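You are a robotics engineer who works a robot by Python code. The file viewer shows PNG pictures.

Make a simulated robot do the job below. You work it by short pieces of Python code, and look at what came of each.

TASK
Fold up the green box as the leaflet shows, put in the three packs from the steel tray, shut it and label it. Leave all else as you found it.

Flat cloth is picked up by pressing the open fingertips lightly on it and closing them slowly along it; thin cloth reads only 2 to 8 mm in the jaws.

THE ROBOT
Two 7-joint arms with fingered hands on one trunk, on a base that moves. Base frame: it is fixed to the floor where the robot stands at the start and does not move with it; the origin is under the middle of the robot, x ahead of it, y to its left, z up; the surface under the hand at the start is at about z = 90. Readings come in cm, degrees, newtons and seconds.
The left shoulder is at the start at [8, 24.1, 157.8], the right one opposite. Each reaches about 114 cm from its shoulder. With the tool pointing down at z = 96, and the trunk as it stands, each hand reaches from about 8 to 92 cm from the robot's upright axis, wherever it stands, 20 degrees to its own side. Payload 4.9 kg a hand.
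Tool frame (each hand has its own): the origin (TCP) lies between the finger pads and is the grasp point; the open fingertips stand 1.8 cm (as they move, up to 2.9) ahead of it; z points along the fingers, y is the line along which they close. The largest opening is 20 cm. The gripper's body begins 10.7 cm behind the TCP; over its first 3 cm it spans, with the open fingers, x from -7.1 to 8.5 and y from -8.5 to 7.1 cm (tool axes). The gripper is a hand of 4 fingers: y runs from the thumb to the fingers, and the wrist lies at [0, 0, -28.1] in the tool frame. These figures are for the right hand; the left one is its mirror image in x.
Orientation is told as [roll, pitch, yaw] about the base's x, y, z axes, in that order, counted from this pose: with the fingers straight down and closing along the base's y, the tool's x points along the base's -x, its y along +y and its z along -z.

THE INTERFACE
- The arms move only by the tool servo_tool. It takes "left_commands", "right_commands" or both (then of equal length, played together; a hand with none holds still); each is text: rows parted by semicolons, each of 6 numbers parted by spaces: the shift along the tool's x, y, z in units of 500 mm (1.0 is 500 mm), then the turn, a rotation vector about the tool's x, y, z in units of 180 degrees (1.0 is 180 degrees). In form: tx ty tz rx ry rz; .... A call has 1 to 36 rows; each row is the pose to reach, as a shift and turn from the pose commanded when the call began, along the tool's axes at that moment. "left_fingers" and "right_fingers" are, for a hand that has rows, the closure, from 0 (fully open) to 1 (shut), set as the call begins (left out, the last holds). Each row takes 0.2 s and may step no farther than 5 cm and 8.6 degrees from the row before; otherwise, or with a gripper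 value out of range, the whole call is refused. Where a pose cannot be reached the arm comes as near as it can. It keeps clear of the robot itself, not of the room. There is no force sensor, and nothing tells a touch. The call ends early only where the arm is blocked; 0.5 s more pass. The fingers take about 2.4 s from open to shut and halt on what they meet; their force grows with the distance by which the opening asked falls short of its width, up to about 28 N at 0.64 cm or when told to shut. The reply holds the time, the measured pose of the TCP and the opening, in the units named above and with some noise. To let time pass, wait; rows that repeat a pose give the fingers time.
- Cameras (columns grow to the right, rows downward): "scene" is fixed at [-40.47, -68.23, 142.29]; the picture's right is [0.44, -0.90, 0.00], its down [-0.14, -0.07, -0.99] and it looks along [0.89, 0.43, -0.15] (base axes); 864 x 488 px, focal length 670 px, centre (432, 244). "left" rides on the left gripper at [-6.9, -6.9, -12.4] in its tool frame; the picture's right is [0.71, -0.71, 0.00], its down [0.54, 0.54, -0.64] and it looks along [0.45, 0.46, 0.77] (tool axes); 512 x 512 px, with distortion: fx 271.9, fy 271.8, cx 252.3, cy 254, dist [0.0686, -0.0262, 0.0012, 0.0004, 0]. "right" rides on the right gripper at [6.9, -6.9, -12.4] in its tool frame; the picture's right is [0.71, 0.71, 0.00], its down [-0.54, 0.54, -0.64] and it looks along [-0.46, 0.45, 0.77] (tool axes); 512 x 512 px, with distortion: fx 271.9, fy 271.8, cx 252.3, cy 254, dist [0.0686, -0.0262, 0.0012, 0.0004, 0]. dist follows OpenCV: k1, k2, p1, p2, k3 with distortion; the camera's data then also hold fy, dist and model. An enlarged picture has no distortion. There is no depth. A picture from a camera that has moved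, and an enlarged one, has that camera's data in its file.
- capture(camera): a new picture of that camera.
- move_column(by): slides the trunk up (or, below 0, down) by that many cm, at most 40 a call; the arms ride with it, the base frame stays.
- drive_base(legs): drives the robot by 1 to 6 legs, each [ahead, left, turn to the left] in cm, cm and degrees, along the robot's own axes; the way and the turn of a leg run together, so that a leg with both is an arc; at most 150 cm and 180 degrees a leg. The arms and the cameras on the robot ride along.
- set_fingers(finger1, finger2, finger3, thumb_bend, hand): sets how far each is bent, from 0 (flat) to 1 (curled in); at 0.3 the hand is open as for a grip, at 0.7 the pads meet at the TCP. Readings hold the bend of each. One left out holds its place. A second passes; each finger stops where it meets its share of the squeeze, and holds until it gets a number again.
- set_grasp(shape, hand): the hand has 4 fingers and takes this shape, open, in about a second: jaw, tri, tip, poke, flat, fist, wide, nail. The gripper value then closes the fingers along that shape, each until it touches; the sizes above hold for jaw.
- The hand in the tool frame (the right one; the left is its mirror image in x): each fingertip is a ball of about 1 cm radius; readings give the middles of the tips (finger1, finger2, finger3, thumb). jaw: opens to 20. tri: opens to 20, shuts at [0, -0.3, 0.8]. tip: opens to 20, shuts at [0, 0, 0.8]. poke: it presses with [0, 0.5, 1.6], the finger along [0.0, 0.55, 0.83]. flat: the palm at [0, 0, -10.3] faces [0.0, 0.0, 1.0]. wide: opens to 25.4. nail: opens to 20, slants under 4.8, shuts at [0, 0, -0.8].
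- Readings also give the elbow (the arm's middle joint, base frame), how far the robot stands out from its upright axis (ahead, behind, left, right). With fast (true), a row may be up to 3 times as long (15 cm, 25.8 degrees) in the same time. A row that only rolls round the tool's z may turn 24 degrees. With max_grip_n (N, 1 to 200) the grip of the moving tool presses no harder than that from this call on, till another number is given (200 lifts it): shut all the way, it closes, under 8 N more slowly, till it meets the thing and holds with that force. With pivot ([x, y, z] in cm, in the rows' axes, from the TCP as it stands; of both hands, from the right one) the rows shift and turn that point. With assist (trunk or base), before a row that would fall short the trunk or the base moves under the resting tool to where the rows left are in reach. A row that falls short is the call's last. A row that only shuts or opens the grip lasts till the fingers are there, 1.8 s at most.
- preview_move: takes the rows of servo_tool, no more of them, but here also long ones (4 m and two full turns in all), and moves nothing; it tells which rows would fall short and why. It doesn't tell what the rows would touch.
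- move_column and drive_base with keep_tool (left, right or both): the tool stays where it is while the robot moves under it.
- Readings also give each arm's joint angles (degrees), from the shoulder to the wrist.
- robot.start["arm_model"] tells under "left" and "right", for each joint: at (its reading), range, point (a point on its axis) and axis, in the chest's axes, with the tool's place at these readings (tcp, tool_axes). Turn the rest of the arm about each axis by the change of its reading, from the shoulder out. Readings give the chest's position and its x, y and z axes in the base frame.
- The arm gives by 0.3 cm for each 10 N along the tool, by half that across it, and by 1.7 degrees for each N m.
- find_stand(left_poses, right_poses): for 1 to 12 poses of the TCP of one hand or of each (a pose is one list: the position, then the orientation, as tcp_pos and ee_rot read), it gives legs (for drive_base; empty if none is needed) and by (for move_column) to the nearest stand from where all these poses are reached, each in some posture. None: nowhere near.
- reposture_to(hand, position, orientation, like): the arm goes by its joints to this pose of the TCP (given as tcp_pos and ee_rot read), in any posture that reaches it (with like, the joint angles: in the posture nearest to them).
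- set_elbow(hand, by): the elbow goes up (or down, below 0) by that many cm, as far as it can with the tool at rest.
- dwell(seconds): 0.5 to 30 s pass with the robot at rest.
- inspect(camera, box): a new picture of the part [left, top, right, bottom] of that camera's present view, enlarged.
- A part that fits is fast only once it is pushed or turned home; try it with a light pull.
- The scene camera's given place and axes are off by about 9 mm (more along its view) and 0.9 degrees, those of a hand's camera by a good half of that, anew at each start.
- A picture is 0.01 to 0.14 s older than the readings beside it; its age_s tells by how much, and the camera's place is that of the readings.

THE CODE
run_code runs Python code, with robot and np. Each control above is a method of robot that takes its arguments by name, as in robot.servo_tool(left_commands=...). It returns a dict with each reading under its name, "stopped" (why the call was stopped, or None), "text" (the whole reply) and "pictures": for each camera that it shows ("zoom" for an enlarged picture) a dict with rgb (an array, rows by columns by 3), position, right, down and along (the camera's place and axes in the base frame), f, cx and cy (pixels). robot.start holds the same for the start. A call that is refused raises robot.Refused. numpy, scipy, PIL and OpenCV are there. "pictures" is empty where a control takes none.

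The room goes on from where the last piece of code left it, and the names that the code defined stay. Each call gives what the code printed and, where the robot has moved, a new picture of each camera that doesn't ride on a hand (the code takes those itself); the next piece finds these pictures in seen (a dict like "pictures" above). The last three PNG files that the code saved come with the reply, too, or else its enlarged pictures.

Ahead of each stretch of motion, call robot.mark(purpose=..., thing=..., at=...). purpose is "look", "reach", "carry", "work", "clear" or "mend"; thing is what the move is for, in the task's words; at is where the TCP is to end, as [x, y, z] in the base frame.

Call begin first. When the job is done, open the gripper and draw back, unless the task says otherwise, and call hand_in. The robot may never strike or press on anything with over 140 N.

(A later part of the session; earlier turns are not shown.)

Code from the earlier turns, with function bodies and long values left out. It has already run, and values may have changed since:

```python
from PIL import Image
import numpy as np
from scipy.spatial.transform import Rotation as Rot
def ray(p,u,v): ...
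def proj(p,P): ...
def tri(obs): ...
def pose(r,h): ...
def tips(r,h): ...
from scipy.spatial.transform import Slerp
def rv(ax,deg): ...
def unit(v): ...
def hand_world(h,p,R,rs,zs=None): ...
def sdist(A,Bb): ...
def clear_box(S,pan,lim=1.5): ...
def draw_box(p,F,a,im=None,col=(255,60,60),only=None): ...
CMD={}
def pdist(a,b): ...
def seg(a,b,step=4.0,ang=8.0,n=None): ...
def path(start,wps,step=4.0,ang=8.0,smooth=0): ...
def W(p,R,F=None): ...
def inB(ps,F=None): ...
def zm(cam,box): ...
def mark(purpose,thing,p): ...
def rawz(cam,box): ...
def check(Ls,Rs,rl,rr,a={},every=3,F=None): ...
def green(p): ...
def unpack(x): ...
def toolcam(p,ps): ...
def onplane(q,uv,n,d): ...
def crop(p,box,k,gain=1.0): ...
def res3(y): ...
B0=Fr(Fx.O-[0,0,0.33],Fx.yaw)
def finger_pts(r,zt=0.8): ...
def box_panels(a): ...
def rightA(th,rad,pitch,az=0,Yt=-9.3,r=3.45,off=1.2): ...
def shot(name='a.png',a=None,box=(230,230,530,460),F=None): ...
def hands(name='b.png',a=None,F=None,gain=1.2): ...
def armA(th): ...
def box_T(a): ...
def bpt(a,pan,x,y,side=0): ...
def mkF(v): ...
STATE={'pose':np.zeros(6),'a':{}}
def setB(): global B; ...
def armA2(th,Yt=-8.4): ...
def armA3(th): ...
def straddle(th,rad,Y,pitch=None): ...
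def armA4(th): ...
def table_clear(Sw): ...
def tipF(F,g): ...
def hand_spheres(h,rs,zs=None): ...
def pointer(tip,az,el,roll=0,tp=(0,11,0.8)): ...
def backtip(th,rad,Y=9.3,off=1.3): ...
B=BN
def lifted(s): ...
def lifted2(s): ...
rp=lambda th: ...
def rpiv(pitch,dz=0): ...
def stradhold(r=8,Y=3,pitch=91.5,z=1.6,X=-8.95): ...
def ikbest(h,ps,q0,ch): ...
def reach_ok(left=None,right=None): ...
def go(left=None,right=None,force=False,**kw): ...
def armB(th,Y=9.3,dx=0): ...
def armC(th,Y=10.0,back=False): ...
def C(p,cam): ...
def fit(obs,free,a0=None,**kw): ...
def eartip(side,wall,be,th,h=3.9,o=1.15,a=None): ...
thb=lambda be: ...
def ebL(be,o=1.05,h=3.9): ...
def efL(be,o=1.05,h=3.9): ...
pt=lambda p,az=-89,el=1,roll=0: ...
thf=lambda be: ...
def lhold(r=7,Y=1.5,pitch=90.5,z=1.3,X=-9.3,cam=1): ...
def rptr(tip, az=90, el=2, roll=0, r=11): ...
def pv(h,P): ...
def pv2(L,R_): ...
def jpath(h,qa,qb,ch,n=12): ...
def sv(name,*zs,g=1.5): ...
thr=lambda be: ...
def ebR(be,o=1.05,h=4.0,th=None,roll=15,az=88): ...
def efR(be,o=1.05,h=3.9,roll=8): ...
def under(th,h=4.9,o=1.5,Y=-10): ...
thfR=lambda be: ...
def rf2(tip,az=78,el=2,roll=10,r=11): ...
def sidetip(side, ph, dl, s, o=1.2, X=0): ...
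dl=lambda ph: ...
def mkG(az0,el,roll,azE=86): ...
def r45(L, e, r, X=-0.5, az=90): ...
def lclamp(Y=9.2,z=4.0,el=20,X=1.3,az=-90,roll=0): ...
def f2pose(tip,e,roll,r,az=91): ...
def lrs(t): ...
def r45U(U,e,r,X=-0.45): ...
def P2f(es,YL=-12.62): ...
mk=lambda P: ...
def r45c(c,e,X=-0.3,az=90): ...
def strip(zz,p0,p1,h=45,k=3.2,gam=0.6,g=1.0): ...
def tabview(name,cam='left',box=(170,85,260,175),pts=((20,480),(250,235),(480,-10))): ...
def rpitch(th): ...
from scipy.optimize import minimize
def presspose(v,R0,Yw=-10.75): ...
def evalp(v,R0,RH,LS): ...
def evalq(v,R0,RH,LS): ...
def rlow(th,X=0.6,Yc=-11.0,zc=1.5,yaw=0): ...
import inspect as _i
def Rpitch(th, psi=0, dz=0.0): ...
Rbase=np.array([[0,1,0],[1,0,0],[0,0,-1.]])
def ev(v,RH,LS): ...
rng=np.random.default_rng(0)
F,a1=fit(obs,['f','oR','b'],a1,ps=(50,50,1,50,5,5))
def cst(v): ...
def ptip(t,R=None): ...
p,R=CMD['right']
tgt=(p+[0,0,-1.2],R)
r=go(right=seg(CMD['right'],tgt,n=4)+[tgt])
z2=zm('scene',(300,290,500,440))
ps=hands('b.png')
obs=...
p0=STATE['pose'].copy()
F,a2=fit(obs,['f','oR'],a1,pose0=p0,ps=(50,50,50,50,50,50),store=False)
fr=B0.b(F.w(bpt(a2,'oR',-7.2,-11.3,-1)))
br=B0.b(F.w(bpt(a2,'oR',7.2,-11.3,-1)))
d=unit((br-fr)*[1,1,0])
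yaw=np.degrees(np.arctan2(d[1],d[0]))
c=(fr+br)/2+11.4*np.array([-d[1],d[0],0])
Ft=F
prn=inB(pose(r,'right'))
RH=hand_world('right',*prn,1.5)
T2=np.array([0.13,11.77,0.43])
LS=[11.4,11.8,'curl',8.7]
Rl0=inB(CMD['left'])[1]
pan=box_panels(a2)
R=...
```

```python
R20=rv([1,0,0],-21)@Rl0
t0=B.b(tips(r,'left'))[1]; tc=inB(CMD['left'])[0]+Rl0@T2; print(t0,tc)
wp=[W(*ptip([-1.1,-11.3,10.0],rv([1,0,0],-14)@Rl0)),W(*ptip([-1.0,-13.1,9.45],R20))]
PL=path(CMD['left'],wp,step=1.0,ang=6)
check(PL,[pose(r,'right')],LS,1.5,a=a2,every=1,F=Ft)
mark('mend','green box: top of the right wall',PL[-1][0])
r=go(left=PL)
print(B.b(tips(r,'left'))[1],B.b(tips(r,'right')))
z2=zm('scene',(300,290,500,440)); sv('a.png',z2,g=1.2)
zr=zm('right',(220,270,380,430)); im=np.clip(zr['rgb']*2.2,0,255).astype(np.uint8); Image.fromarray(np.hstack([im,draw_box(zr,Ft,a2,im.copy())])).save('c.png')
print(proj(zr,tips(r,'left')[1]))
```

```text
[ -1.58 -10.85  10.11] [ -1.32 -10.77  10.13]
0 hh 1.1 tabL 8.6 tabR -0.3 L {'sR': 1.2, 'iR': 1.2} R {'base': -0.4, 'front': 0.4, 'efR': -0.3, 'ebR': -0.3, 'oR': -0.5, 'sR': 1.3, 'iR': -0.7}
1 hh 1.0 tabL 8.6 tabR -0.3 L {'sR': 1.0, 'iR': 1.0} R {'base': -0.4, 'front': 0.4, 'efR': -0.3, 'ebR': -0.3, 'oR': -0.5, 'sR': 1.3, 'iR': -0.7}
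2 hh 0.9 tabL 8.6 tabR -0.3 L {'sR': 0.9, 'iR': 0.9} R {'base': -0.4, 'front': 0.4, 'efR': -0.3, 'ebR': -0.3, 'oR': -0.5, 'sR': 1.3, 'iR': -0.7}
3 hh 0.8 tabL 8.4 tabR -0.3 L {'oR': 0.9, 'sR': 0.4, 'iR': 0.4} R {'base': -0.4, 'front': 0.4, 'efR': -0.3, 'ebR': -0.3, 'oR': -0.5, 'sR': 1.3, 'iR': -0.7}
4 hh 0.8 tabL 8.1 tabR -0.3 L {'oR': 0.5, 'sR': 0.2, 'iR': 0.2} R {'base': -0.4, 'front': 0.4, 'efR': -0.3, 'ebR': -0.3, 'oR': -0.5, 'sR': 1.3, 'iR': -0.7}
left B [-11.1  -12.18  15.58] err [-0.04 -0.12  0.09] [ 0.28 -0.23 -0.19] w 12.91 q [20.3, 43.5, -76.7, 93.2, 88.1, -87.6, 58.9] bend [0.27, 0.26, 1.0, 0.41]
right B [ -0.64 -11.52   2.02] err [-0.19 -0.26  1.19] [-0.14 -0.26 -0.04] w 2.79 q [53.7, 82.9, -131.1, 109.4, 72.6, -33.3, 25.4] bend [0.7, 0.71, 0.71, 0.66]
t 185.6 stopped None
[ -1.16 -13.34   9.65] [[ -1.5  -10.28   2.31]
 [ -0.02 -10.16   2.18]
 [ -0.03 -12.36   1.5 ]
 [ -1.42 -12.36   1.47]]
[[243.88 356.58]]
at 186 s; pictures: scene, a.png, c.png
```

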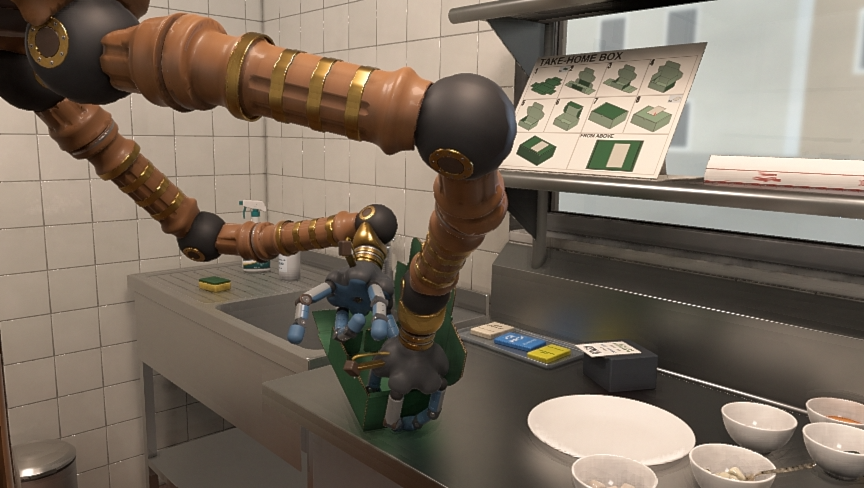

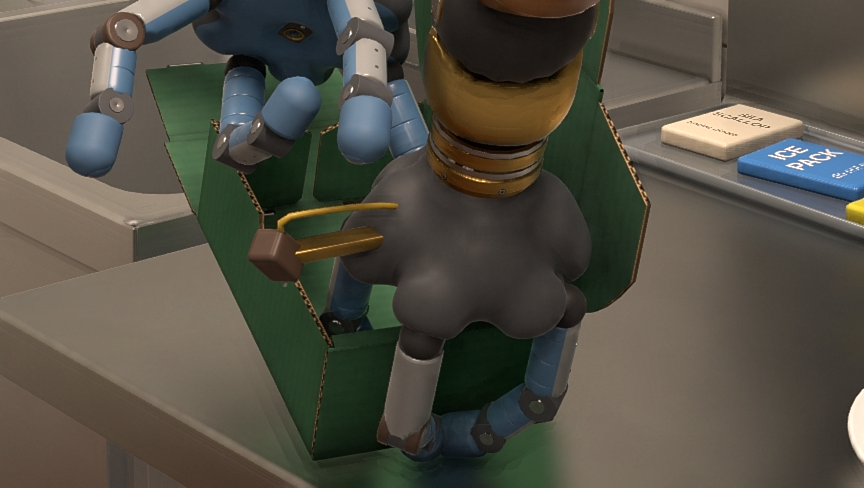

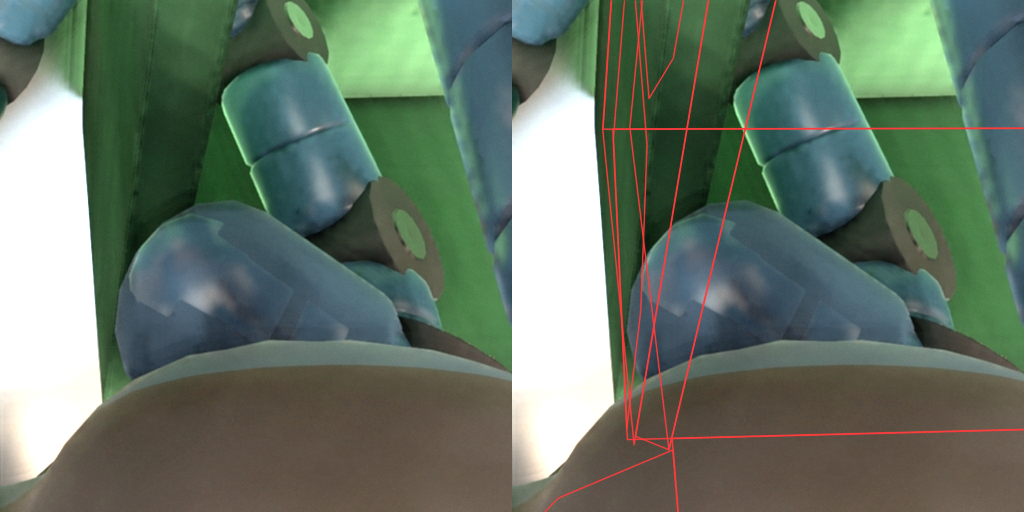

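```python
off=np.array([-0.1,-0.17,0.13])
Rk=lambda d:rv([1,0,0],-d)@Rl0
des=[([-1.0,-13.2,9.0],21),([-1.0,-13.05,8.55],21),([-1.0,-12.6,8.65],19),([-1.0,-12.1,8.72],16),([-1.0,-11.6,8.75],12),([-1.05,-11.15,8.75],8),([-1.1,-10.8,8.72],4),([-1.1,-10.7,8.7],0)]
PL=[W(*ptip(np.array(t)-off,Rk(d))) for t,d in des]
p,R=CMD['right']; PR=[(p+[0,0,dz],R) for dz in(0,0,0.1,0.25,0.4,0.55,0.7,0.8)]
mark('mend','green box: draw the right wall upright',PL[-1][0])
r=go(left=PL,right=PR)
print(r['left_fingertips'][1],B.b(tips(r,'left'))[1],B.b(tips(r,'right')))
z2=zm('scene',(300,290,500,440)); sv('a.png',z2,g=1.2)
zr=zm('right',(250,270,410,430)); sv('c.png',zr,zm('right',(280,130,400,250)),g=2.2); ps=hands('b.png')
```

```text
left B [-11.11 -12.02  14.86] err [-0.05 -0.3   0.28] [-0.83 -1.16 -1.33] w 12.91 q [11.9, 52.1, -79.8, 92.3, 83.1, -93.6, 73.6] bend [0.27, 0.26, 1.0, 0.41]
right B [ -0.29 -11.23   2.  ] err [0.16 0.04 0.37] [-0.5  -0.09  0.06] w 2.65 q [53.0, 83.2, -131.4, 109.5, 72.3, -33.3, 26.5] bend [0.68, 0.69, 0.71, 0.66]
t 187.6 stopped None
[-0.15, 11.6, 0.57] [ -1.06 -11.48   9.06] [[ -1.24  -9.54   2.28]
 [  0.37  -9.56   2.18]
 [  0.48 -12.09   1.4 ]
 [ -1.03 -11.82   1.51]]
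at 188 s; pictures: scene, a.png, c.png, b.png
```

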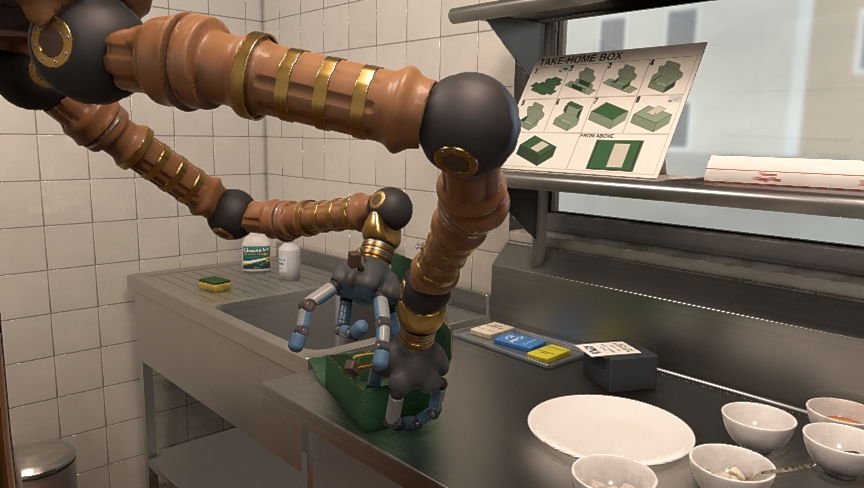

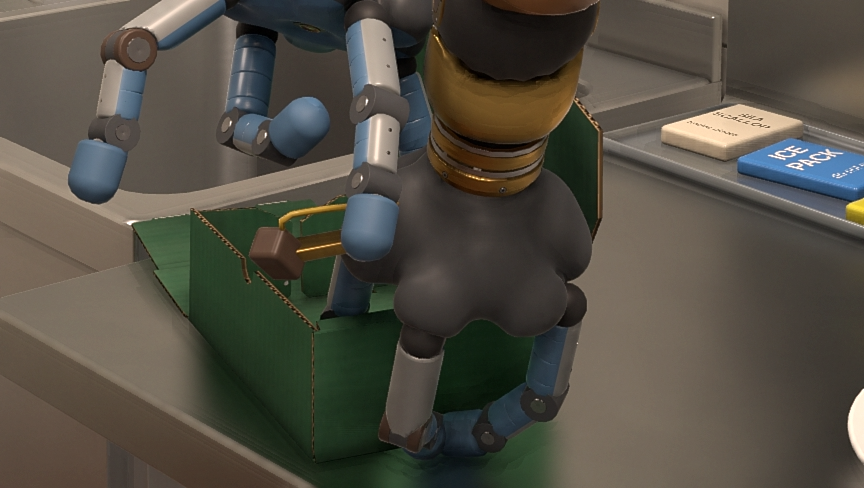

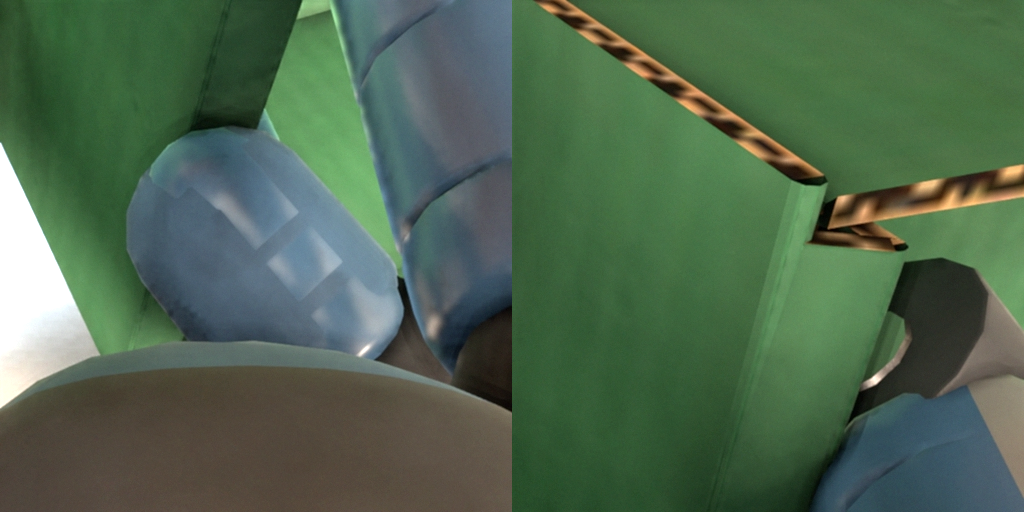

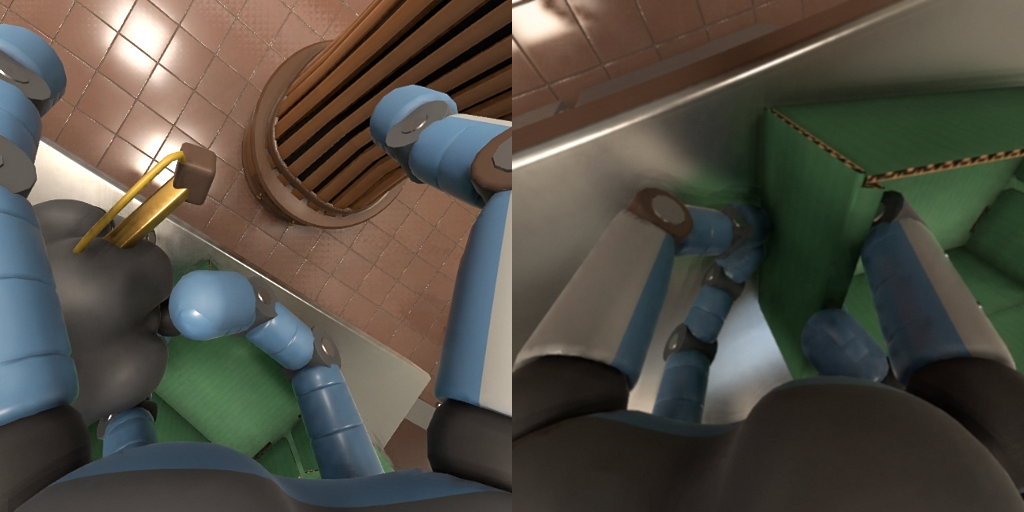

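```python
zq=zm('right',(280,130,400,250))
obs=[(z2,(314,460),'oR',-7.2,-11.3,-1),(z2,(313,333),'oR',-7.2,-18.4,-1),(z2,(193,210),'efL',-14.2,11,0),(z2,(187,318),'oL',-7.2,11.3,0),(z2,(133,223),'iL',-6.5,26.2,0),
(zq,(277,180),'oR',-7.2,-18.4,-1),(ps[1],(766-512,109),'oR',-7.2,-11.3,-1)]
F,a2=fit(obs,['f','oR'],a2,ps=(50,50,1,50,3,3),store=False)
print([ (k,B.b(F.w(bpt(a2,*p))).round(2)) for k,p in dict(fr=('oR',-7.2,-11.3,-1),br=('oR',7.2,-11.3,-1),fl=('oL',-7.2,11.3,-1),topf=('oR',-7.2,-18.4,0),topb=('oR',7.2,-18.4,0)).items()])
def onX(p,uv,X,F=None):
    F=F or B; o=F.b(p['position']); q=F.b(p['position']+ray(p,uv)) if False else None
    d=p['along']+p['right']*(uv[0]-p['cx'])/p['f']+p['down']*(uv[1]-p['cy'])/p['f']; d=F.b(p['position']+d)-o
    return o+d*(X-o[0])/d[0]
def onZ(p,uv,Z,F=None):
    F=F or B; o=F.b(p['position'])
    d=p['along']+p['right']*(uv[0]-p['cx'])/p['f']+p['down']*(uv[1]-p['cy'])/p['f']; d=F.b(p['position']+d)-o
    return o+d*(Z-o[2])/d[2]
print(B.b(zq['position']))
for uv in[(277,180),(315,183),(298,243),(390,251)]: print(uv,onX(zq,uv,-6.9).round(2),onZ(zq,uv,7.9).round(2))
for uv in[(195,125),(260,125),(225,235)]: print(uv,onZ(zr,uv,8.0).round(2),onZ(zr,uv,9.06).round(2))
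print(proj(zr,tips(r,'left')[1]))
```

```text
pose [ -1.3   -4.95   0.34 -10.94  -0.83   0.64] {'f': (np.float64(92.0), np.float64(1.5)), 'oR': (np.float64(89.4), np.float64(1.7))} res mm [0.9 1.6 1.4 2.3 9.2 1.3 0.5]
[('fr', array([ -7.35, -11.48,   0.43])), ('br', array([  7.2 , -11.27,   0.64])), ('fl', array([-7.68, 11.34,  0.38])), ('topf', array([ -7.45, -11.49,   7.6 ])), ('topb', array([  7.09, -11.28,   7.81]))]
[-10.61 -16.64  13.09]
(277, 180) [ -6.9  -10.59   6.33] [ -7.76 -11.99   7.9 ]
(315, 183) [ -6.9  -10.33   6.45] [ -7.71 -11.7    7.9 ]
(298, 243) [ -6.9  -11.07   7.24] [ -7.32 -11.69   7.9 ]
(390, 251) [ -6.9  -10.5    7.53] [ -7.15 -10.91   7.9 ]
(195, 125) [ -2.4  -11.87   8.  ] [ -4.11 -12.86   9.06]
(260, 125) [ -1.97 -10.85   8.  ] [ -3.77 -12.05   9.06]
(225, 235) [  0.6  -10.72   8.  ] [ -1.74 -11.95   9.06]
[[247.44 254.01]]
at 188 s; pictures: 690_zoom.png
```

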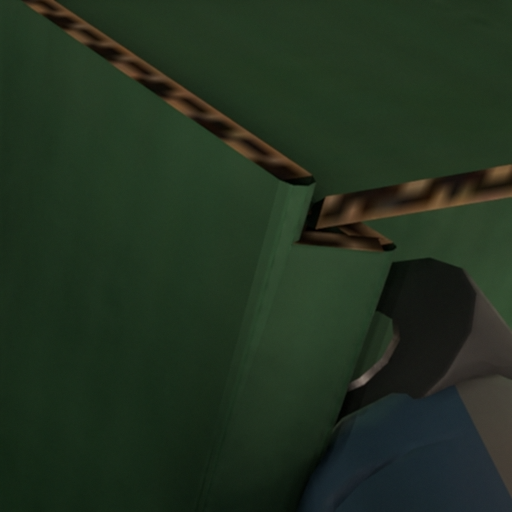

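```python
tg=W(*ptip([-0.9,-10.1,9.05],Rl0))
mark('work','green box: top of the right inner wall',tg[0])
r=go(left=seg(CMD['left'],tg,n=2)+[tg])
print(r['left_fingertips'][1],B.b(tips(r,'left'))[1],B.b(tips(r,'right')))
zr=zm('right',(250,270,410,430)); zq=zm('right',(280,130,400,250)); sv('c.png',zr,zq,g=2.2)
z2=zm('scene',(300,290,500,440)); sv('a.png',z2,g=1.2)
```

```text
left B [-10.97 -11.34  15.12] err [-0.01 -0.06  0.06] [-0.01 -0.27 -0.4 ] w 12.91 q [12.4, 53.2, -80.3, 92.6, 84.3, -93.9, 75.3] bend [0.27, 0.22, 1.0, 0.41]
right B [ -0.36 -11.18   1.97] err [0.09 0.08 0.34] [ 0.   -0.24  0.04] w 2.62 q [53.4, 83.4, -131.2, 109.8, 72.5, -32.9, 26.0] bend [0.7, 0.7, 0.72, 0.66]
t 188.8 stopped None
[0.93, 12.22, 0.05] [-0.5  -9.31  9.08] [[ -1.19  -9.71   2.25]
 [  0.26  -9.84   2.07]
 [  0.32 -12.04   1.46]
 [ -1.11 -11.89   1.48]]
at 189 s; pictures: scene, c.png, a.png
```

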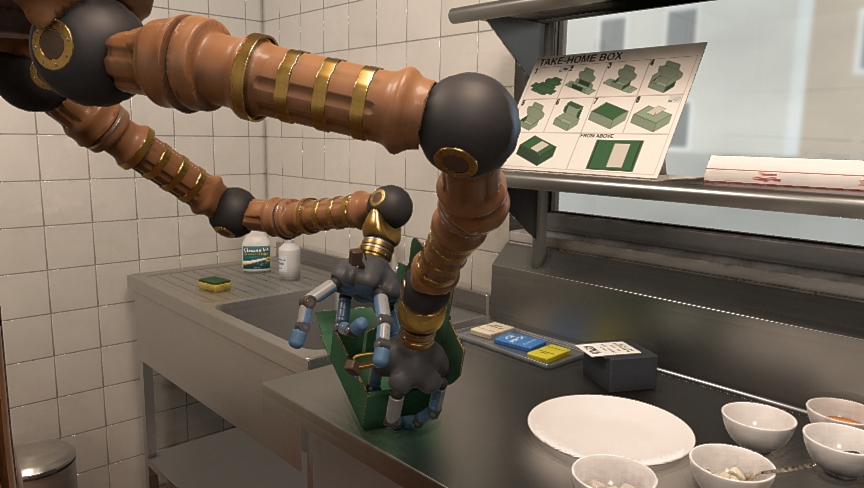

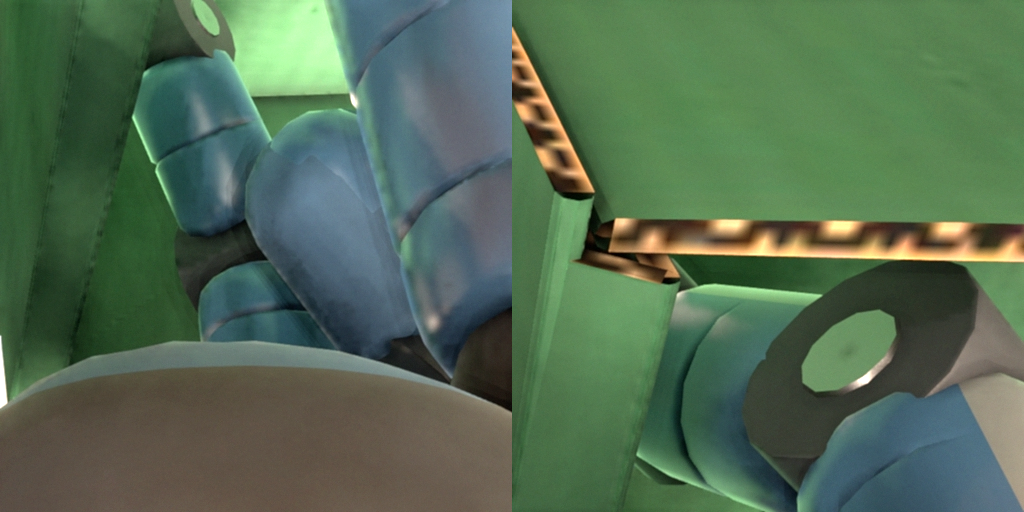

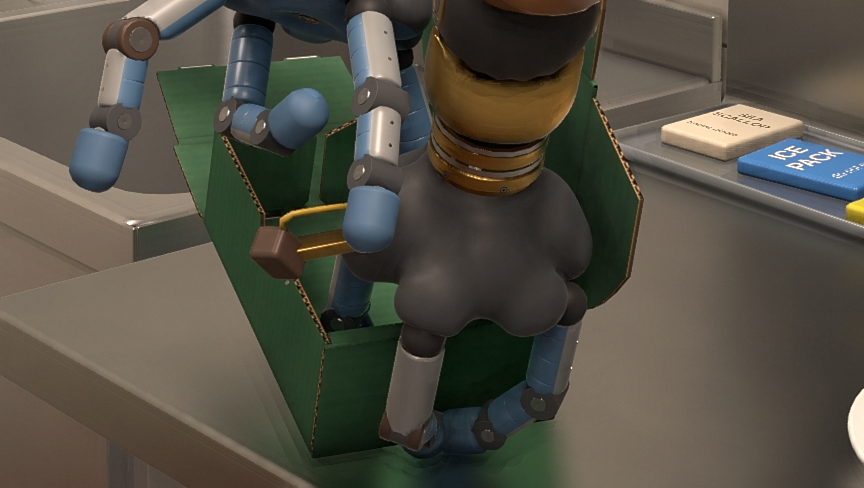

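```python
pn=inB(pose(r,'right')); tr=B.b(tips(r,'right')); c0=tr.mean(0); print(pn,c0)
th_now=np.degrees(np.arctan2(pn[1][1,2],-pn[1][2,2])); print(th_now)
def Rth(th,c=None):
    c=np.array([-0.4,-10.9,1.6]) if c is None else np.array(c); Q=rv([1,0,0],th-th_now); return c+Q@(pn[0]-c0),Q@pn[1]
for th in (7,12):
  RH=hand_world('right',*Rth(th),1.5)
  for X in(-0.9,-1.3):
    print(th,X,[(d,round(sdist(hand_world('left',*ptip([X,-10.4,9.1],Rk(d)),LS),RH),1)) for d in(10,15,20,25,30,35)])
# free search for the least tilt at 7 degrees
RH=hand_world('right',*Rth(7),1.5)
def cst(v):
    hh,c,mf,ma,_=ev(v,RH,LS); return mf**2*0.7+ma**2+200*max(0,0.6-hh)**2+200*max(0,0.8-c)**2+50*max(0,abs(v[3])-6)**2+1*v[2]**2
for x0 in(-1,-1,-1,-6,-6,-6):
    s=minimize(cst,np.r_[rng.normal([-0.55,0.4,0.2],[0.1,0.15,0.4]),x0],method='Nelder-Mead',options=dict(maxiter=400,xatol=.01,fatol=.01)); e=ev(s.x,RH,LS); print(s.x.round(2),np.round(e[:4],1),e[4][1]@unit(np.array([0,6.3,11.4])))
```

```text
(array([ -0.36, -11.18,   1.97]), array([[-0.75,  0.67,  0.01],
       [ 0.62,  0.69,  0.38],
       [ 0.25,  0.29, -0.93]])) [ -0.43 -10.87   1.81]
22.235840638459347
7 -0.9 [(10, np.float64(-0.6)), (15, np.float64(-0.3)), (20, np.float64(0.1)), (25, np.float64(0.4)), (30, np.float64(0.8)), (35, np.float64(1.0))]
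7 -1.3 [(10, np.float64(-0.8)), (15, np.float64(-0.4)), (20, np.float64(-0.0)), (25, np.float64(0.4)), (30, np.float64(0.8)), (35, np.float64(1.2))]
12 -0.9 [(10, np.float64(0.1)), (15, np.float64(0.5)), (20, np.float64(0.8)), (25, np.float64(1.0)), (30, np.float64(1.1)), (35, np.float64(1.1))]
12 -1.3 [(10, np.float64(0.1)), (15, np.float64(0.5)), (20, np.float64(0.9)), (25, np.float64(1.1)), (30, np.float64(1.1)), (35, np.float64(1.1))]
[-0.72  0.5   0.2  -0.91] [0.5 2.7 1.9 7.8] [ 0.1  -0.59 -0.8 ]
[-0.71  0.55  0.18 -1.21] [0.5 2.7 2.4 7.6] [ 0.04 -0.59 -0.8 ]
[-0.6   0.17 -0.38 -0.31] [ 0.5  2.9 -4.6  7.8] [ 0.21 -0.65 -0.73]
[-0.14  0.02  0.22 -6.57] [ 0.4  3.5 -5.8  1.8] [ 0.46 -0.02 -0.89]
[-0.01  0.02 -0.06 -6.48] [ 0.4  3.5 -6.1  0.2] [ 0.46 -0.04 -0.89]
[ 0.    0.02 -0.09 -6.48] [ 0.4  3.5 -6.   0. ] [ 0.46 -0.04 -0.89]
at 189 s; pictures: none, as the robot has not moved
```

```python
RQ=Rth(8,[-0.4,-10.85,1.15]); RH=hand_world('right',*Rth(8,[-0.4,-10.85,1.7]),1.5)
def Rl(ax,ay,az=0): return rv([0,0,1],az)@rv([1,0,0],ax)@rv([0,1,0],ay)@Rbase
for X in(-6.2,-5.8):
  for ax in(0,-4,-8):
    print(X,ax,[(ay,round(float(sdist(hand_world('left',*ptip([X,-10.5,9.1],Rl(ax,ay)),LS),RH)),1)) for ay in(-8,-4,0,4,8,12)])
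A=hand_world('left',*ptip([-6.2,-10.5,9.1],Rl(-4,2)),LS); D=np.linalg.norm(A[:,None,:3]-RH[None,:,:3],axis=2)-A[:,None,3]-RH[None,:,3]
for k in np.argsort(D.ravel())[:6]: i,j=np.unravel_index(k,D.shape); print(A[i].round(1),RH[j].round(1),D[i,j].round(2))
```

```text
-6.2 0 [(-8, -0.2), (-4, -0.0), (0, 0.2), (4, 0.1), (8, 0.0), (12, -0.3)]
-6.2 -4 [(-8, 0.2), (-4, 0.2), (0, 0.1), (4, 0.0), (8, -0.1), (12, -0.3)]
-6.2 -8 [(-8, 0.2), (-4, 0.2), (0, 0.0), (4, -0.1), (8, -0.2), (12, -0.3)]
-5.8 0 [(-8, -0.1), (-4, 0.0), (0, -0.0), (4, -0.1), (8, -0.3), (12, -0.7)]
-5.8 -4 [(-8, 0.0), (-4, -0.0), (0, -0.1), (4, -0.2), (8, -0.4), (12, -0.7)]
-5.8 -8 [(-8, -0.0), (-4, -0.1), (0, -0.2), (4, -0.3), (8, -0.5), (12, -0.7)]
[ -6.5 -10.5  11.3   1.2] [-4.6 -8.6 11.1  1.4] 0.08
[ -6.5 -10.5  11.3   1.2] [-4.6 -8.8 12.2  1.4] 0.12
[ -6.4 -10.5  10.4   1.2] [-4.6 -8.6 11.1  1.4] 0.13
[ -6.3 -10.6   9.6   1.2] [-4.6 -8.4  9.9  1.4] 0.19
[ -6.4 -10.5  10.4   1.2] [-4.6 -8.4  9.9  1.4] 0.22
[ -7.  -10.4  12.2   1.3] [-4.6 -8.8 12.2  1.4] 0.24
at 189 s; pictures: none, as the robot has not moved
```

```python
for th in(0,3,5,7):
    RH=hand_world('right',*Rth(th,[-0.4,-10.85,1.7]),1.5); out=[]
    for ax in(0,-4,-8,-12):
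        for ay in(-4,0,4,8):
            for az in(-20,0,20,40):
                R=Rl(ax,ay,az); d=R@unit(np.array([0,6.3,11.4]))
                if np.degrees(np.arccos(-d[2]))<31 and abs(d[1])<0.22: out.append((round(float(sdist(hand_world('left',*ptip([-6.25,-10.55,9.1],R),LS),RH)),2),ax,ay,az,d.round(2).tolist()))
    print(th,sorted(out)[::-1][:4])
```

```text
0 [(-0.41, -12, 4, 0, [0.42, -0.19, -0.89]), (-0.5, -12, 8, 0, [0.36, -0.19, -0.91]), (-0.55, -4, 4, -20, [0.37, -0.2, -0.9]), (-0.58, 0, 0, -20, [0.45, -0.17, -0.88])]
3 [(0.31, -12, 4, 0, [0.42, -0.19, -0.89]), (0.19, -4, 4, -20, [0.37, -0.2, -0.9]), (0.09, 0, 0, -20, [0.45, -0.17, -0.88]), (0.09, -12, 8, 0, [0.36, -0.19, -0.91])]
5 [(0.52, 0, 0, -20, [0.45, -0.17, -0.88]), (0.32, -8, 4, 0, [0.42, -0.13, -0.9]), (0.31, -8, 0, 0, [0.48, -0.12, -0.87]), (0.26, 0, 4, -20, [0.4, -0.14, -0.91])]
7 [(0.36, 0, 0, -20, [0.45, -0.17, -0.88]), (0.33, -4, 0, 0, [0.48, -0.06, -0.87]), (0.31, 0, 4, -20, [0.4, -0.14, -0.91]), (0.22, -4, 4, 0, [0.42, -0.06, -0.9])]
at 189 s; pictures: none, as the robot has not moved
```

```python
RF=Rl(0,0,-17)
def mixR(Ra,Rb,t): return Slerp([0,1],Rot.from_matrix([Ra,Rb]))(t).as_matrix()
des=[([-1.0,-8.4,10.2],0.08),([-1.7,-6.5,11.2],0.2),([-3.6,-5.5,11.6],0.38),([-6.0,-5.8,11.6],0.56),([-7.8,-7.2,11.4],0.74),([-8.1,-9.0,11.0],0.9),([-7.5,-10.2,10.6],1),([-6.9,-10.4,10.3],1),([-6.5,-10.4,10.0],1)]
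PL=[W(*ptip(t,mixR(Rl0,RF,u))) for t,u in des]
ths=[22.2,22.2,22.2,21,17,12,8,6,6]; 
PR=[W(*Rth(t,[-0.45,-10.87,np.interp(t,[6,22.2],[1.12,1.47])])) for t in ths]
PRa=[W(*Rth(t,[-0.45,-10.87,1.7])) for t in ths]
check(PL,PRa,LS,1.5,a=None,every=1)
print([np.round(pdist(x,y),1) for x,y in zip([CMD['left']]+PL,PL)]); print(pv2(PL,PR))
for l in PL[:5]:
    A=hand_world('left',*l,LS); print(clear_box(np.c_[Ft.b(A[:,:3]),A[:,3]],box_panels(a2)))
```

```text
0 hh 1.4 tabL 8.7 tabR -0.5 L {} R {}
1 hh 1.3 tabL 9.7 tabR -0.5 L {} R {}
2 hh 1.9 tabL 10.1 tabR -0.5 L {} R {}
3 hh 2.2 tabL 10.1 tabR -0.4 L {} R {}
4 hh 1.6 tabL 9.9 tabR -0.4 L {} R {}
5 hh 1.0 tabL 9.5 tabR -0.3 L {} R {}
6 hh 0.9 tabL 9.1 tabR -0.2 L {} R {}
7 hh 0.6 tabL 8.8 tabR -0.1 L {} R {}
8 hh 0.4 tabL 8.5 tabR -0.1 L {} R {}
[array([2.1, 3.4]), array([2.6, 5. ]), array([3. , 7.6]), array([2.9, 7.6]), array([2.3, 7.6]), array([1.6, 6.7]), array([1.4, 4.2]), array([0.7, 0. ]), array([0.5, 0. ])]
every row is in reach
{}
{}
{}
{'front': 0.3}
{'front': 0.5}
at 189 s; pictures: scene
```

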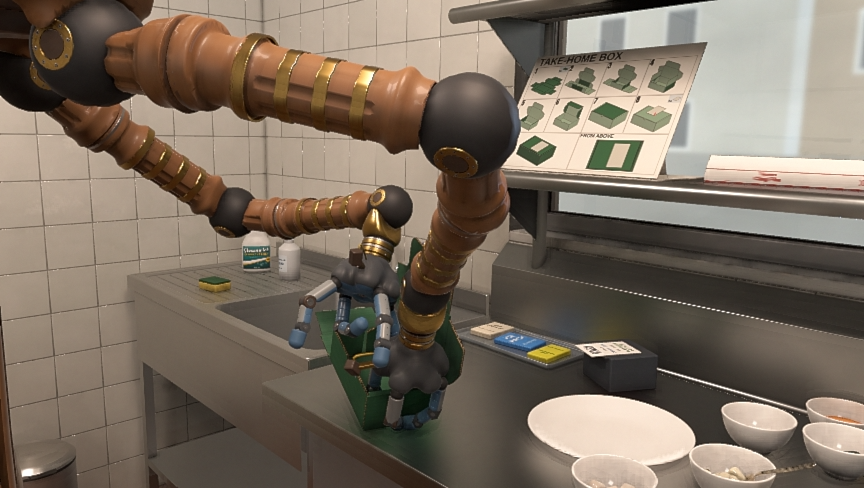

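```python
mark('mend','green box: lay it flat, finger to the top of the right wall',PL[-1][0])
r=go(left=PL,right=PR)
print(r['left_fingertips'][1],B.b(tips(r,'left'))[1],B.b(tips(r,'right')))
z2=zm('scene',(280,320,440,440)); sv('a.png',z2,g=1.3); ps=hands('b.png')
zq=zm('right',(210,120,370,280)); sv('c.png',zq,g=2.0)
```

```text
left B [-17.96  -7.09  10.53] err [-0.17 -0.01  0.1 ] [-0.15 -0.48  0.17] w 12.91 q [15.4, 57.2, -100.4, 116.6, 55.6, -96.1, 73.3] bend [0.27, 0.24, 1.0, 0.41]
right B [ -0.27 -10.93   2.  ] err [0.11 0.2  0.64] [0.59 0.45 0.43] w 2.62 q [43.0, 85.8, -130.4, 108.8, 70.2, -47.3, 37.6] bend [0.7, 0.7, 0.72, 0.66]
t 191.1 stopped None
[1.0, 11.92, 0.32] [-6.26 -9.59 10.31] [[ -1.18  -9.53   1.85]
 [  0.3   -9.59   1.85]
 [  0.41 -11.88   1.74]
 [ -1.06 -11.82   1.76]]
at 191 s; pictures: scene, a.png, b.png, c.png
```

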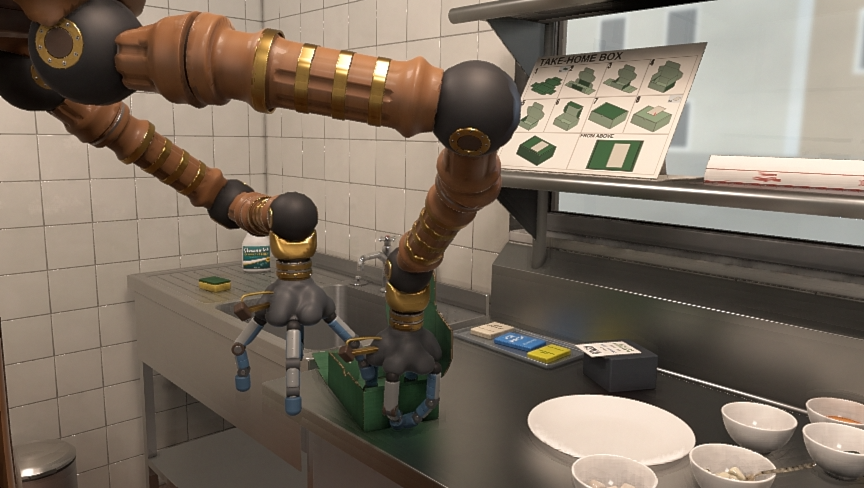

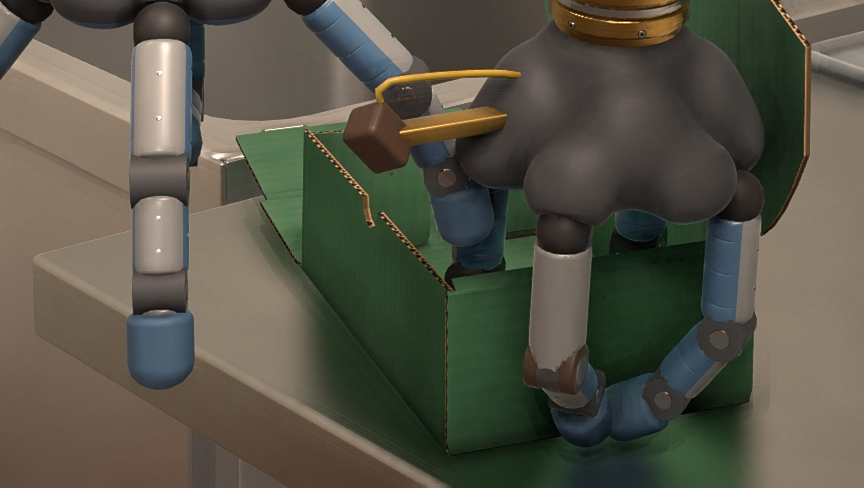

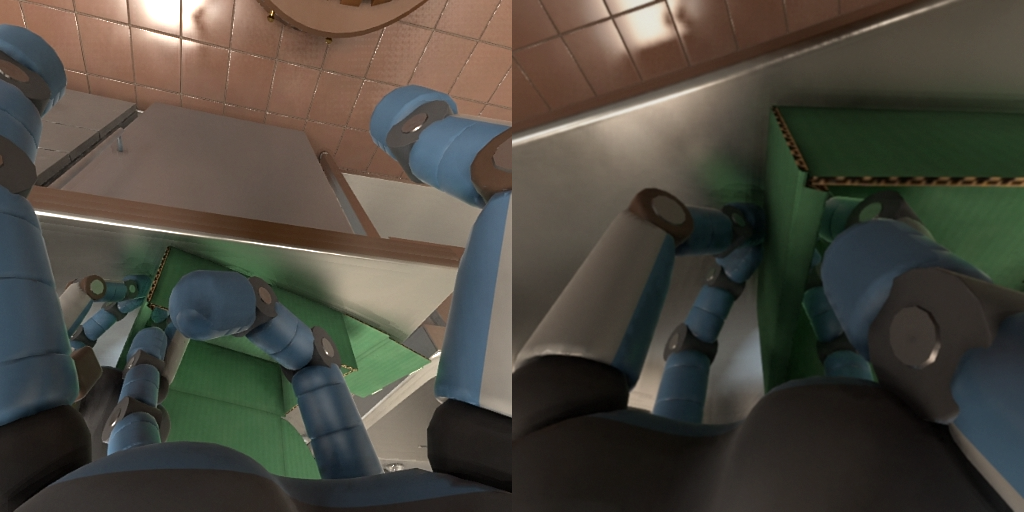

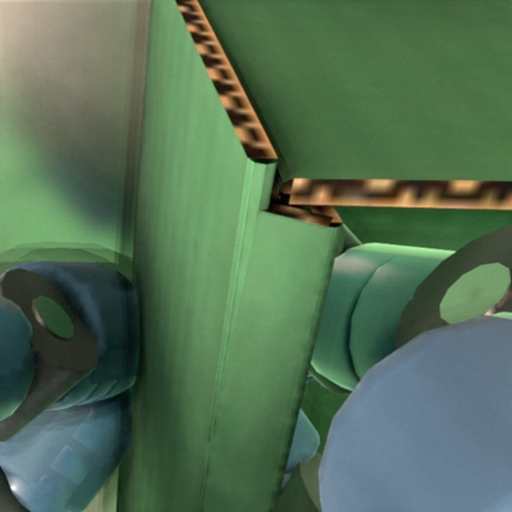

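```python
zs=zm('scene',(345,355,395,405)); zl=zm('left',(110,240,230,360))
Image.fromarray(np.hstack([np.clip(zs['rgb']*1.8,0,255).astype(np.uint8)[:488],np.clip(zl['rgb']*1.6,0,255).astype(np.uint8)[:488]])).save('a.png'); print(zs['rgb'].shape,zl['rgb'].shape)
tl=tips(r,'left')[1]; print(proj(zs,tl),proj(zl,tl),proj(ps[1],tl))
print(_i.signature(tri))
```

```text
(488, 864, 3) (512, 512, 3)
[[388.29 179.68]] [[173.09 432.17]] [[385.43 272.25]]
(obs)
at 191 s; pictures: a.png
```

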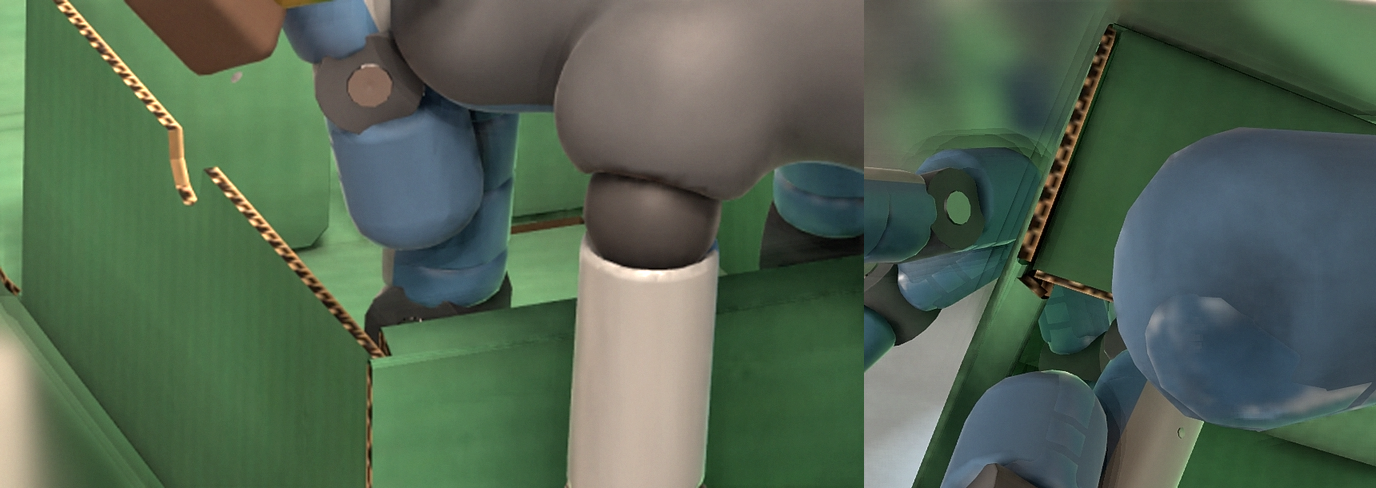

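```python
for nm,o in dict(corner=[(zs,(383,328)),(zl,(183,297)),(zq,(338,226))],cornerLR=[(zl,(183,297)),(zq,(338,226))],outer=[(zs,(368,360)),(zl,(154,262)),(zq,(247,157))],ball=[(zs,(415,183)),(zl,(172,440)),(ps[1],(378,278))],ballLR=[(zl,(172,440)),(ps[1],(378,278))]).items():
    t=tri(o); print(nm,B.b(t[0] if isinstance(t,tuple) else t),t[1:] if isinstance(t,tuple) else '')
print(B.b(tl))
```

```text
Traceback (most recent call last):
  File "code192", line 3, in <module>
    t=tri(o); print(nm,B.b(t[0] if isinstance(t,tuple) else t),t[1:] if isinstance(t,tuple) else '')
  File "code4", line 25, in tri
    for p,u,v in obs:
        ^^^^^
ValueError: not enough values to unpack (expected 3, got 2)
at 191 s; pictures: none, as the robot has not moved
```

```python
def triB(o):
    t=tri([(p,*uv) for p,uv in o]); return B.b(t[0] if isinstance(t,tuple) else t).round(2),(t[1:] if isinstance(t,tuple) else '')
for nm,o in dict(corner=[(zs,(383,328)),(zl,(183,297)),(zq,(338,226))],cornerLR=[(zl,(183,297)),(zq,(338,226))],outer=[(zs,(368,360)),(zl,(154,262)),(zq,(247,157))],ball=[(zs,(415,183)),(zl,(172,440)),(ps[1],(378,278))],ballLR=[(zl,(172,440)),(ps[1],(378,278))]).items():
    print(nm,triB(o))
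print(B.b(tl))
```

```text
corner (array([ -6.71, -10.35,   7.76]), ([0.11, 0.15, 0.21],))
cornerLR (array([ -6.75, -10.35,   7.72]), ([0.17, 0.17],))
outer (array([ -7.25, -11.15,   7.57]), ([0.07, 0.2, 0.22],))
ball (array([-5.77, -9.5 , 10.13]), ([0.05, 0.05, 0.09],))
ballLR (array([-5.92, -9.55, 10.22]), ([0.05, 0.05],))
[-6.26 -9.59 10.31]
at 191 s; pictures: none, as the robot has not moved
```

```python
def ff(t,R,f,T):
    t=np.array(t,float); f=np.array(f,float); p=t-R@T; z=R[:,2]; m=np.cross(t-p,f)/100
    dp=0.03*(f@z)*z+0.015*(f-(f@z)*z); n=np.linalg.norm(m)
    return p+dp,(rv(m/n,1.7*n)@R if n>1e-9 else R)
def fest(h,r,T=None,e0=np.zeros(3),w0=np.zeros(3)):
    pc,Rc=inB(CMD[h]); pm,Rm=inB(pose(r,h)); e=pc-pm+e0; z=Rm[:,2]
    f=(e@z)*z/0.03+(e-(e@z)*z)/0.015; m=(np.degrees(Rot.from_matrix(Rc@Rm.T).as_rotvec())+w0)/1.7
    return f.round(1),m.round(2)
T2=np.array(r['left_fingertips'][1]); pc,Rc=inB(CMD['left']); offL=B.b(tl)-(pc+Rc@T2); print(offL)
tC=np.array([-6.3,-10.47,9.0])-offL
PL=[W(*ff(tC+[-0.1,0,0.6],RF,[0,0,0],T2)),W(*ff(tC,RF,[0,0,0],T2))]+[W(*ff(tC-[0,0,0.2*k/35],RF,np.array([0.35,0,-1])*k,T2)) for k in(8,17,26,35,35)]
mark('work','green box: press the right inner wall down',PL[-1][0])
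r=go(left=PL)
print(r['left_fingertips'][1],B.b(tips(r,'left'))[1],B.b(tips(r,'right')),fest('left',r))
zs=zm('scene',(345,355,395,405)); zq=zm('right',(210,120,370,280)); zl=zm('left',(110,240,230,360))
sv('a.png',zs,g=1.8); sv('c.png',zq,zl,g=1.9); z2=zm('scene',(280,320,440,440)); sv('b.png',z2,g=1.3)
```

```text
[-0.16  0.02  0.2 ]
left B [-18.11  -8.2    9.01] err [-0.46 -0.24  1.14] [-1.86 -6.05 -0.22] w 12.91 q [13.9, 56.5, -100.4, 113.6, 56.2, -94.4, 72.4] bend [0.27, 0.22, 1.0, 0.41]
right B [ -0.26 -11.04   2.01] err [0.12 0.09 0.65] [0.64 0.81 0.44] w 2.61 q [42.9, 85.8, -130.3, 108.0, 71.8, -47.1, 35.9] bend [0.7, 0.7, 0.72, 0.66]
t 192.8 stopped None
!! left is off by 1.2515535620246403 6.335348414562168  a turn about the tool's z of: [250.0, -120.0]
trunk travel left (down, up): [-52.8, 31.2]
robot x, y, heading: [17.5, 29.55, -26.7]
stands out: [63.6, 30.0, 35.8, 61.1]
chest position: [17.76, 29.46, 150.95]
chest axes: [[0.8952, -0.4458, -0.0009], [0.4458, 0.8952, -0.0002], [0.0009, -0.0002, 1.0]]
[1.41, 12.27, -0.16] [ -5.95 -10.38   9.  ] [[ -1.17  -9.64   1.86]
 [  0.31  -9.69   1.86]
 [  0.42 -11.99   1.74]
 [ -1.06 -11.93   1.78]] (array([ 31.5,  16.1, -38.2]), array([1.1 , 3.56, 0.13]))
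at 193 s; pictures: scene, a.png, c.png, b.png
```

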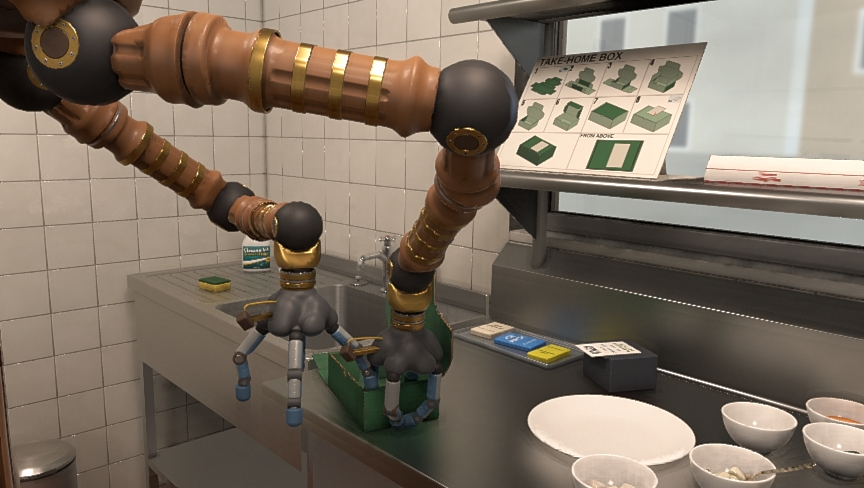

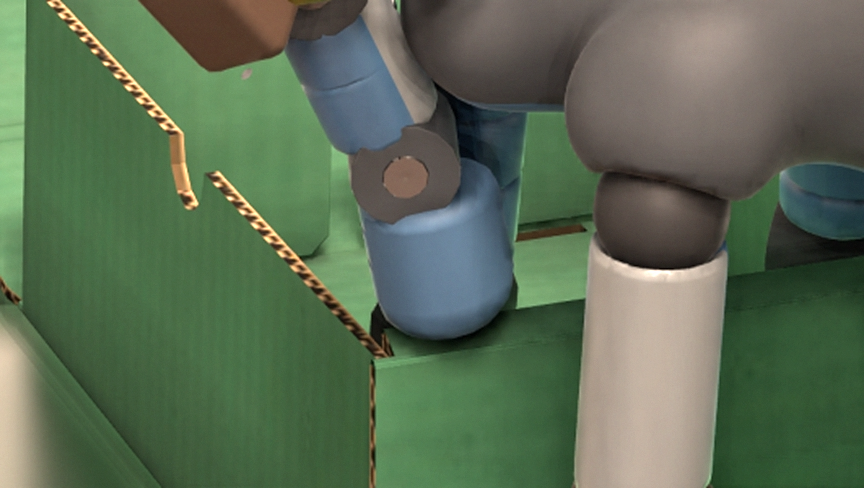

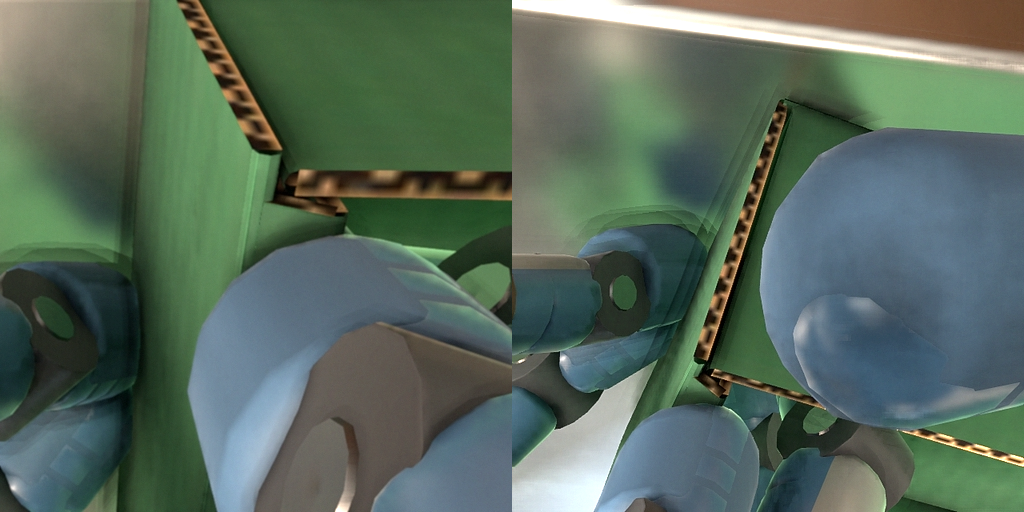

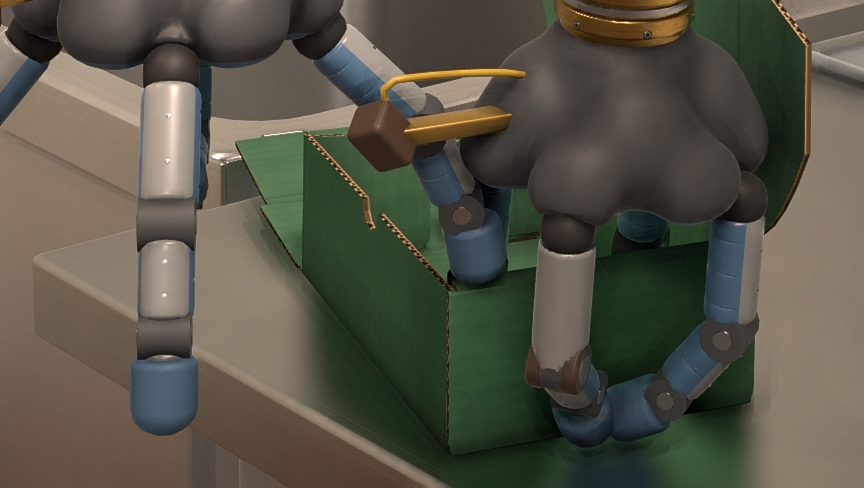

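```python
zq0,zs0,zl0=zq,zs,zl
def prs(k,dz=0.0,dxy=(0,0),lat=0.3): return W(*ff(tC+[dxy[0],dxy[1],-0.2-0.004*(k-35)-dz],RF,np.array([lat,0,-1])*k,T2))
PL=[prs(k,dxy=(-0.15*(k-35)/25,-0.08*(k-35)/25)) for k in(43,52,60,60)]
r=go(left=PL,quiet=True)
print(r['stopped'],r['left_fingertips'][1],B.b(tips(r,'left'))[1],B.b(tips(r,'right')),fest('left',r),fest('right',r))
zs=zm('scene',(345,355,395,405)); zq=zm('right',(210,120,370,280)); zl=zm('left',(110,240,230,360))
sv('a.png',zs,g=1.8); sv('c.png',zq,zl,g=1.9); z2=zm('scene',(280,320,440,440)); sv('b.png',z2,g=1.3)
```

```text
!! left is off by 1.6419152171016693 10.07848378668623 low a turn about the tool's z of: [240.0, -120.0]
trunk travel left (down, up): [-52.8, 31.2]
robot x, y, heading: [17.51, 29.53, -26.7]
stands out: [63.8, 30.0, 35.6, 60.9]
chest position: [17.46, 29.7, 151.0]
chest axes: [[0.8951, -0.4459, 0.0011], [0.4459, 0.8951, -0.0006], [-0.0007, 0.001, 1.0]]
None [1.39, 13.22, -0.71] [ -5.2  -10.43   8.78] [[ -0.95  -9.6    1.92]
 [  0.53  -9.66   1.91]
 [  0.63 -11.96   1.79]
 [ -0.84 -11.9    1.83]] (array([ 41.7,   4.8, -51.7]), array([ 1.47,  5.74, -0.14])) (array([-22.1, -11. , -24.1]), array([-0.41, -0.69, -0.15]))
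at 194 s; pictures: scene, a.png, c.png, b.png
```

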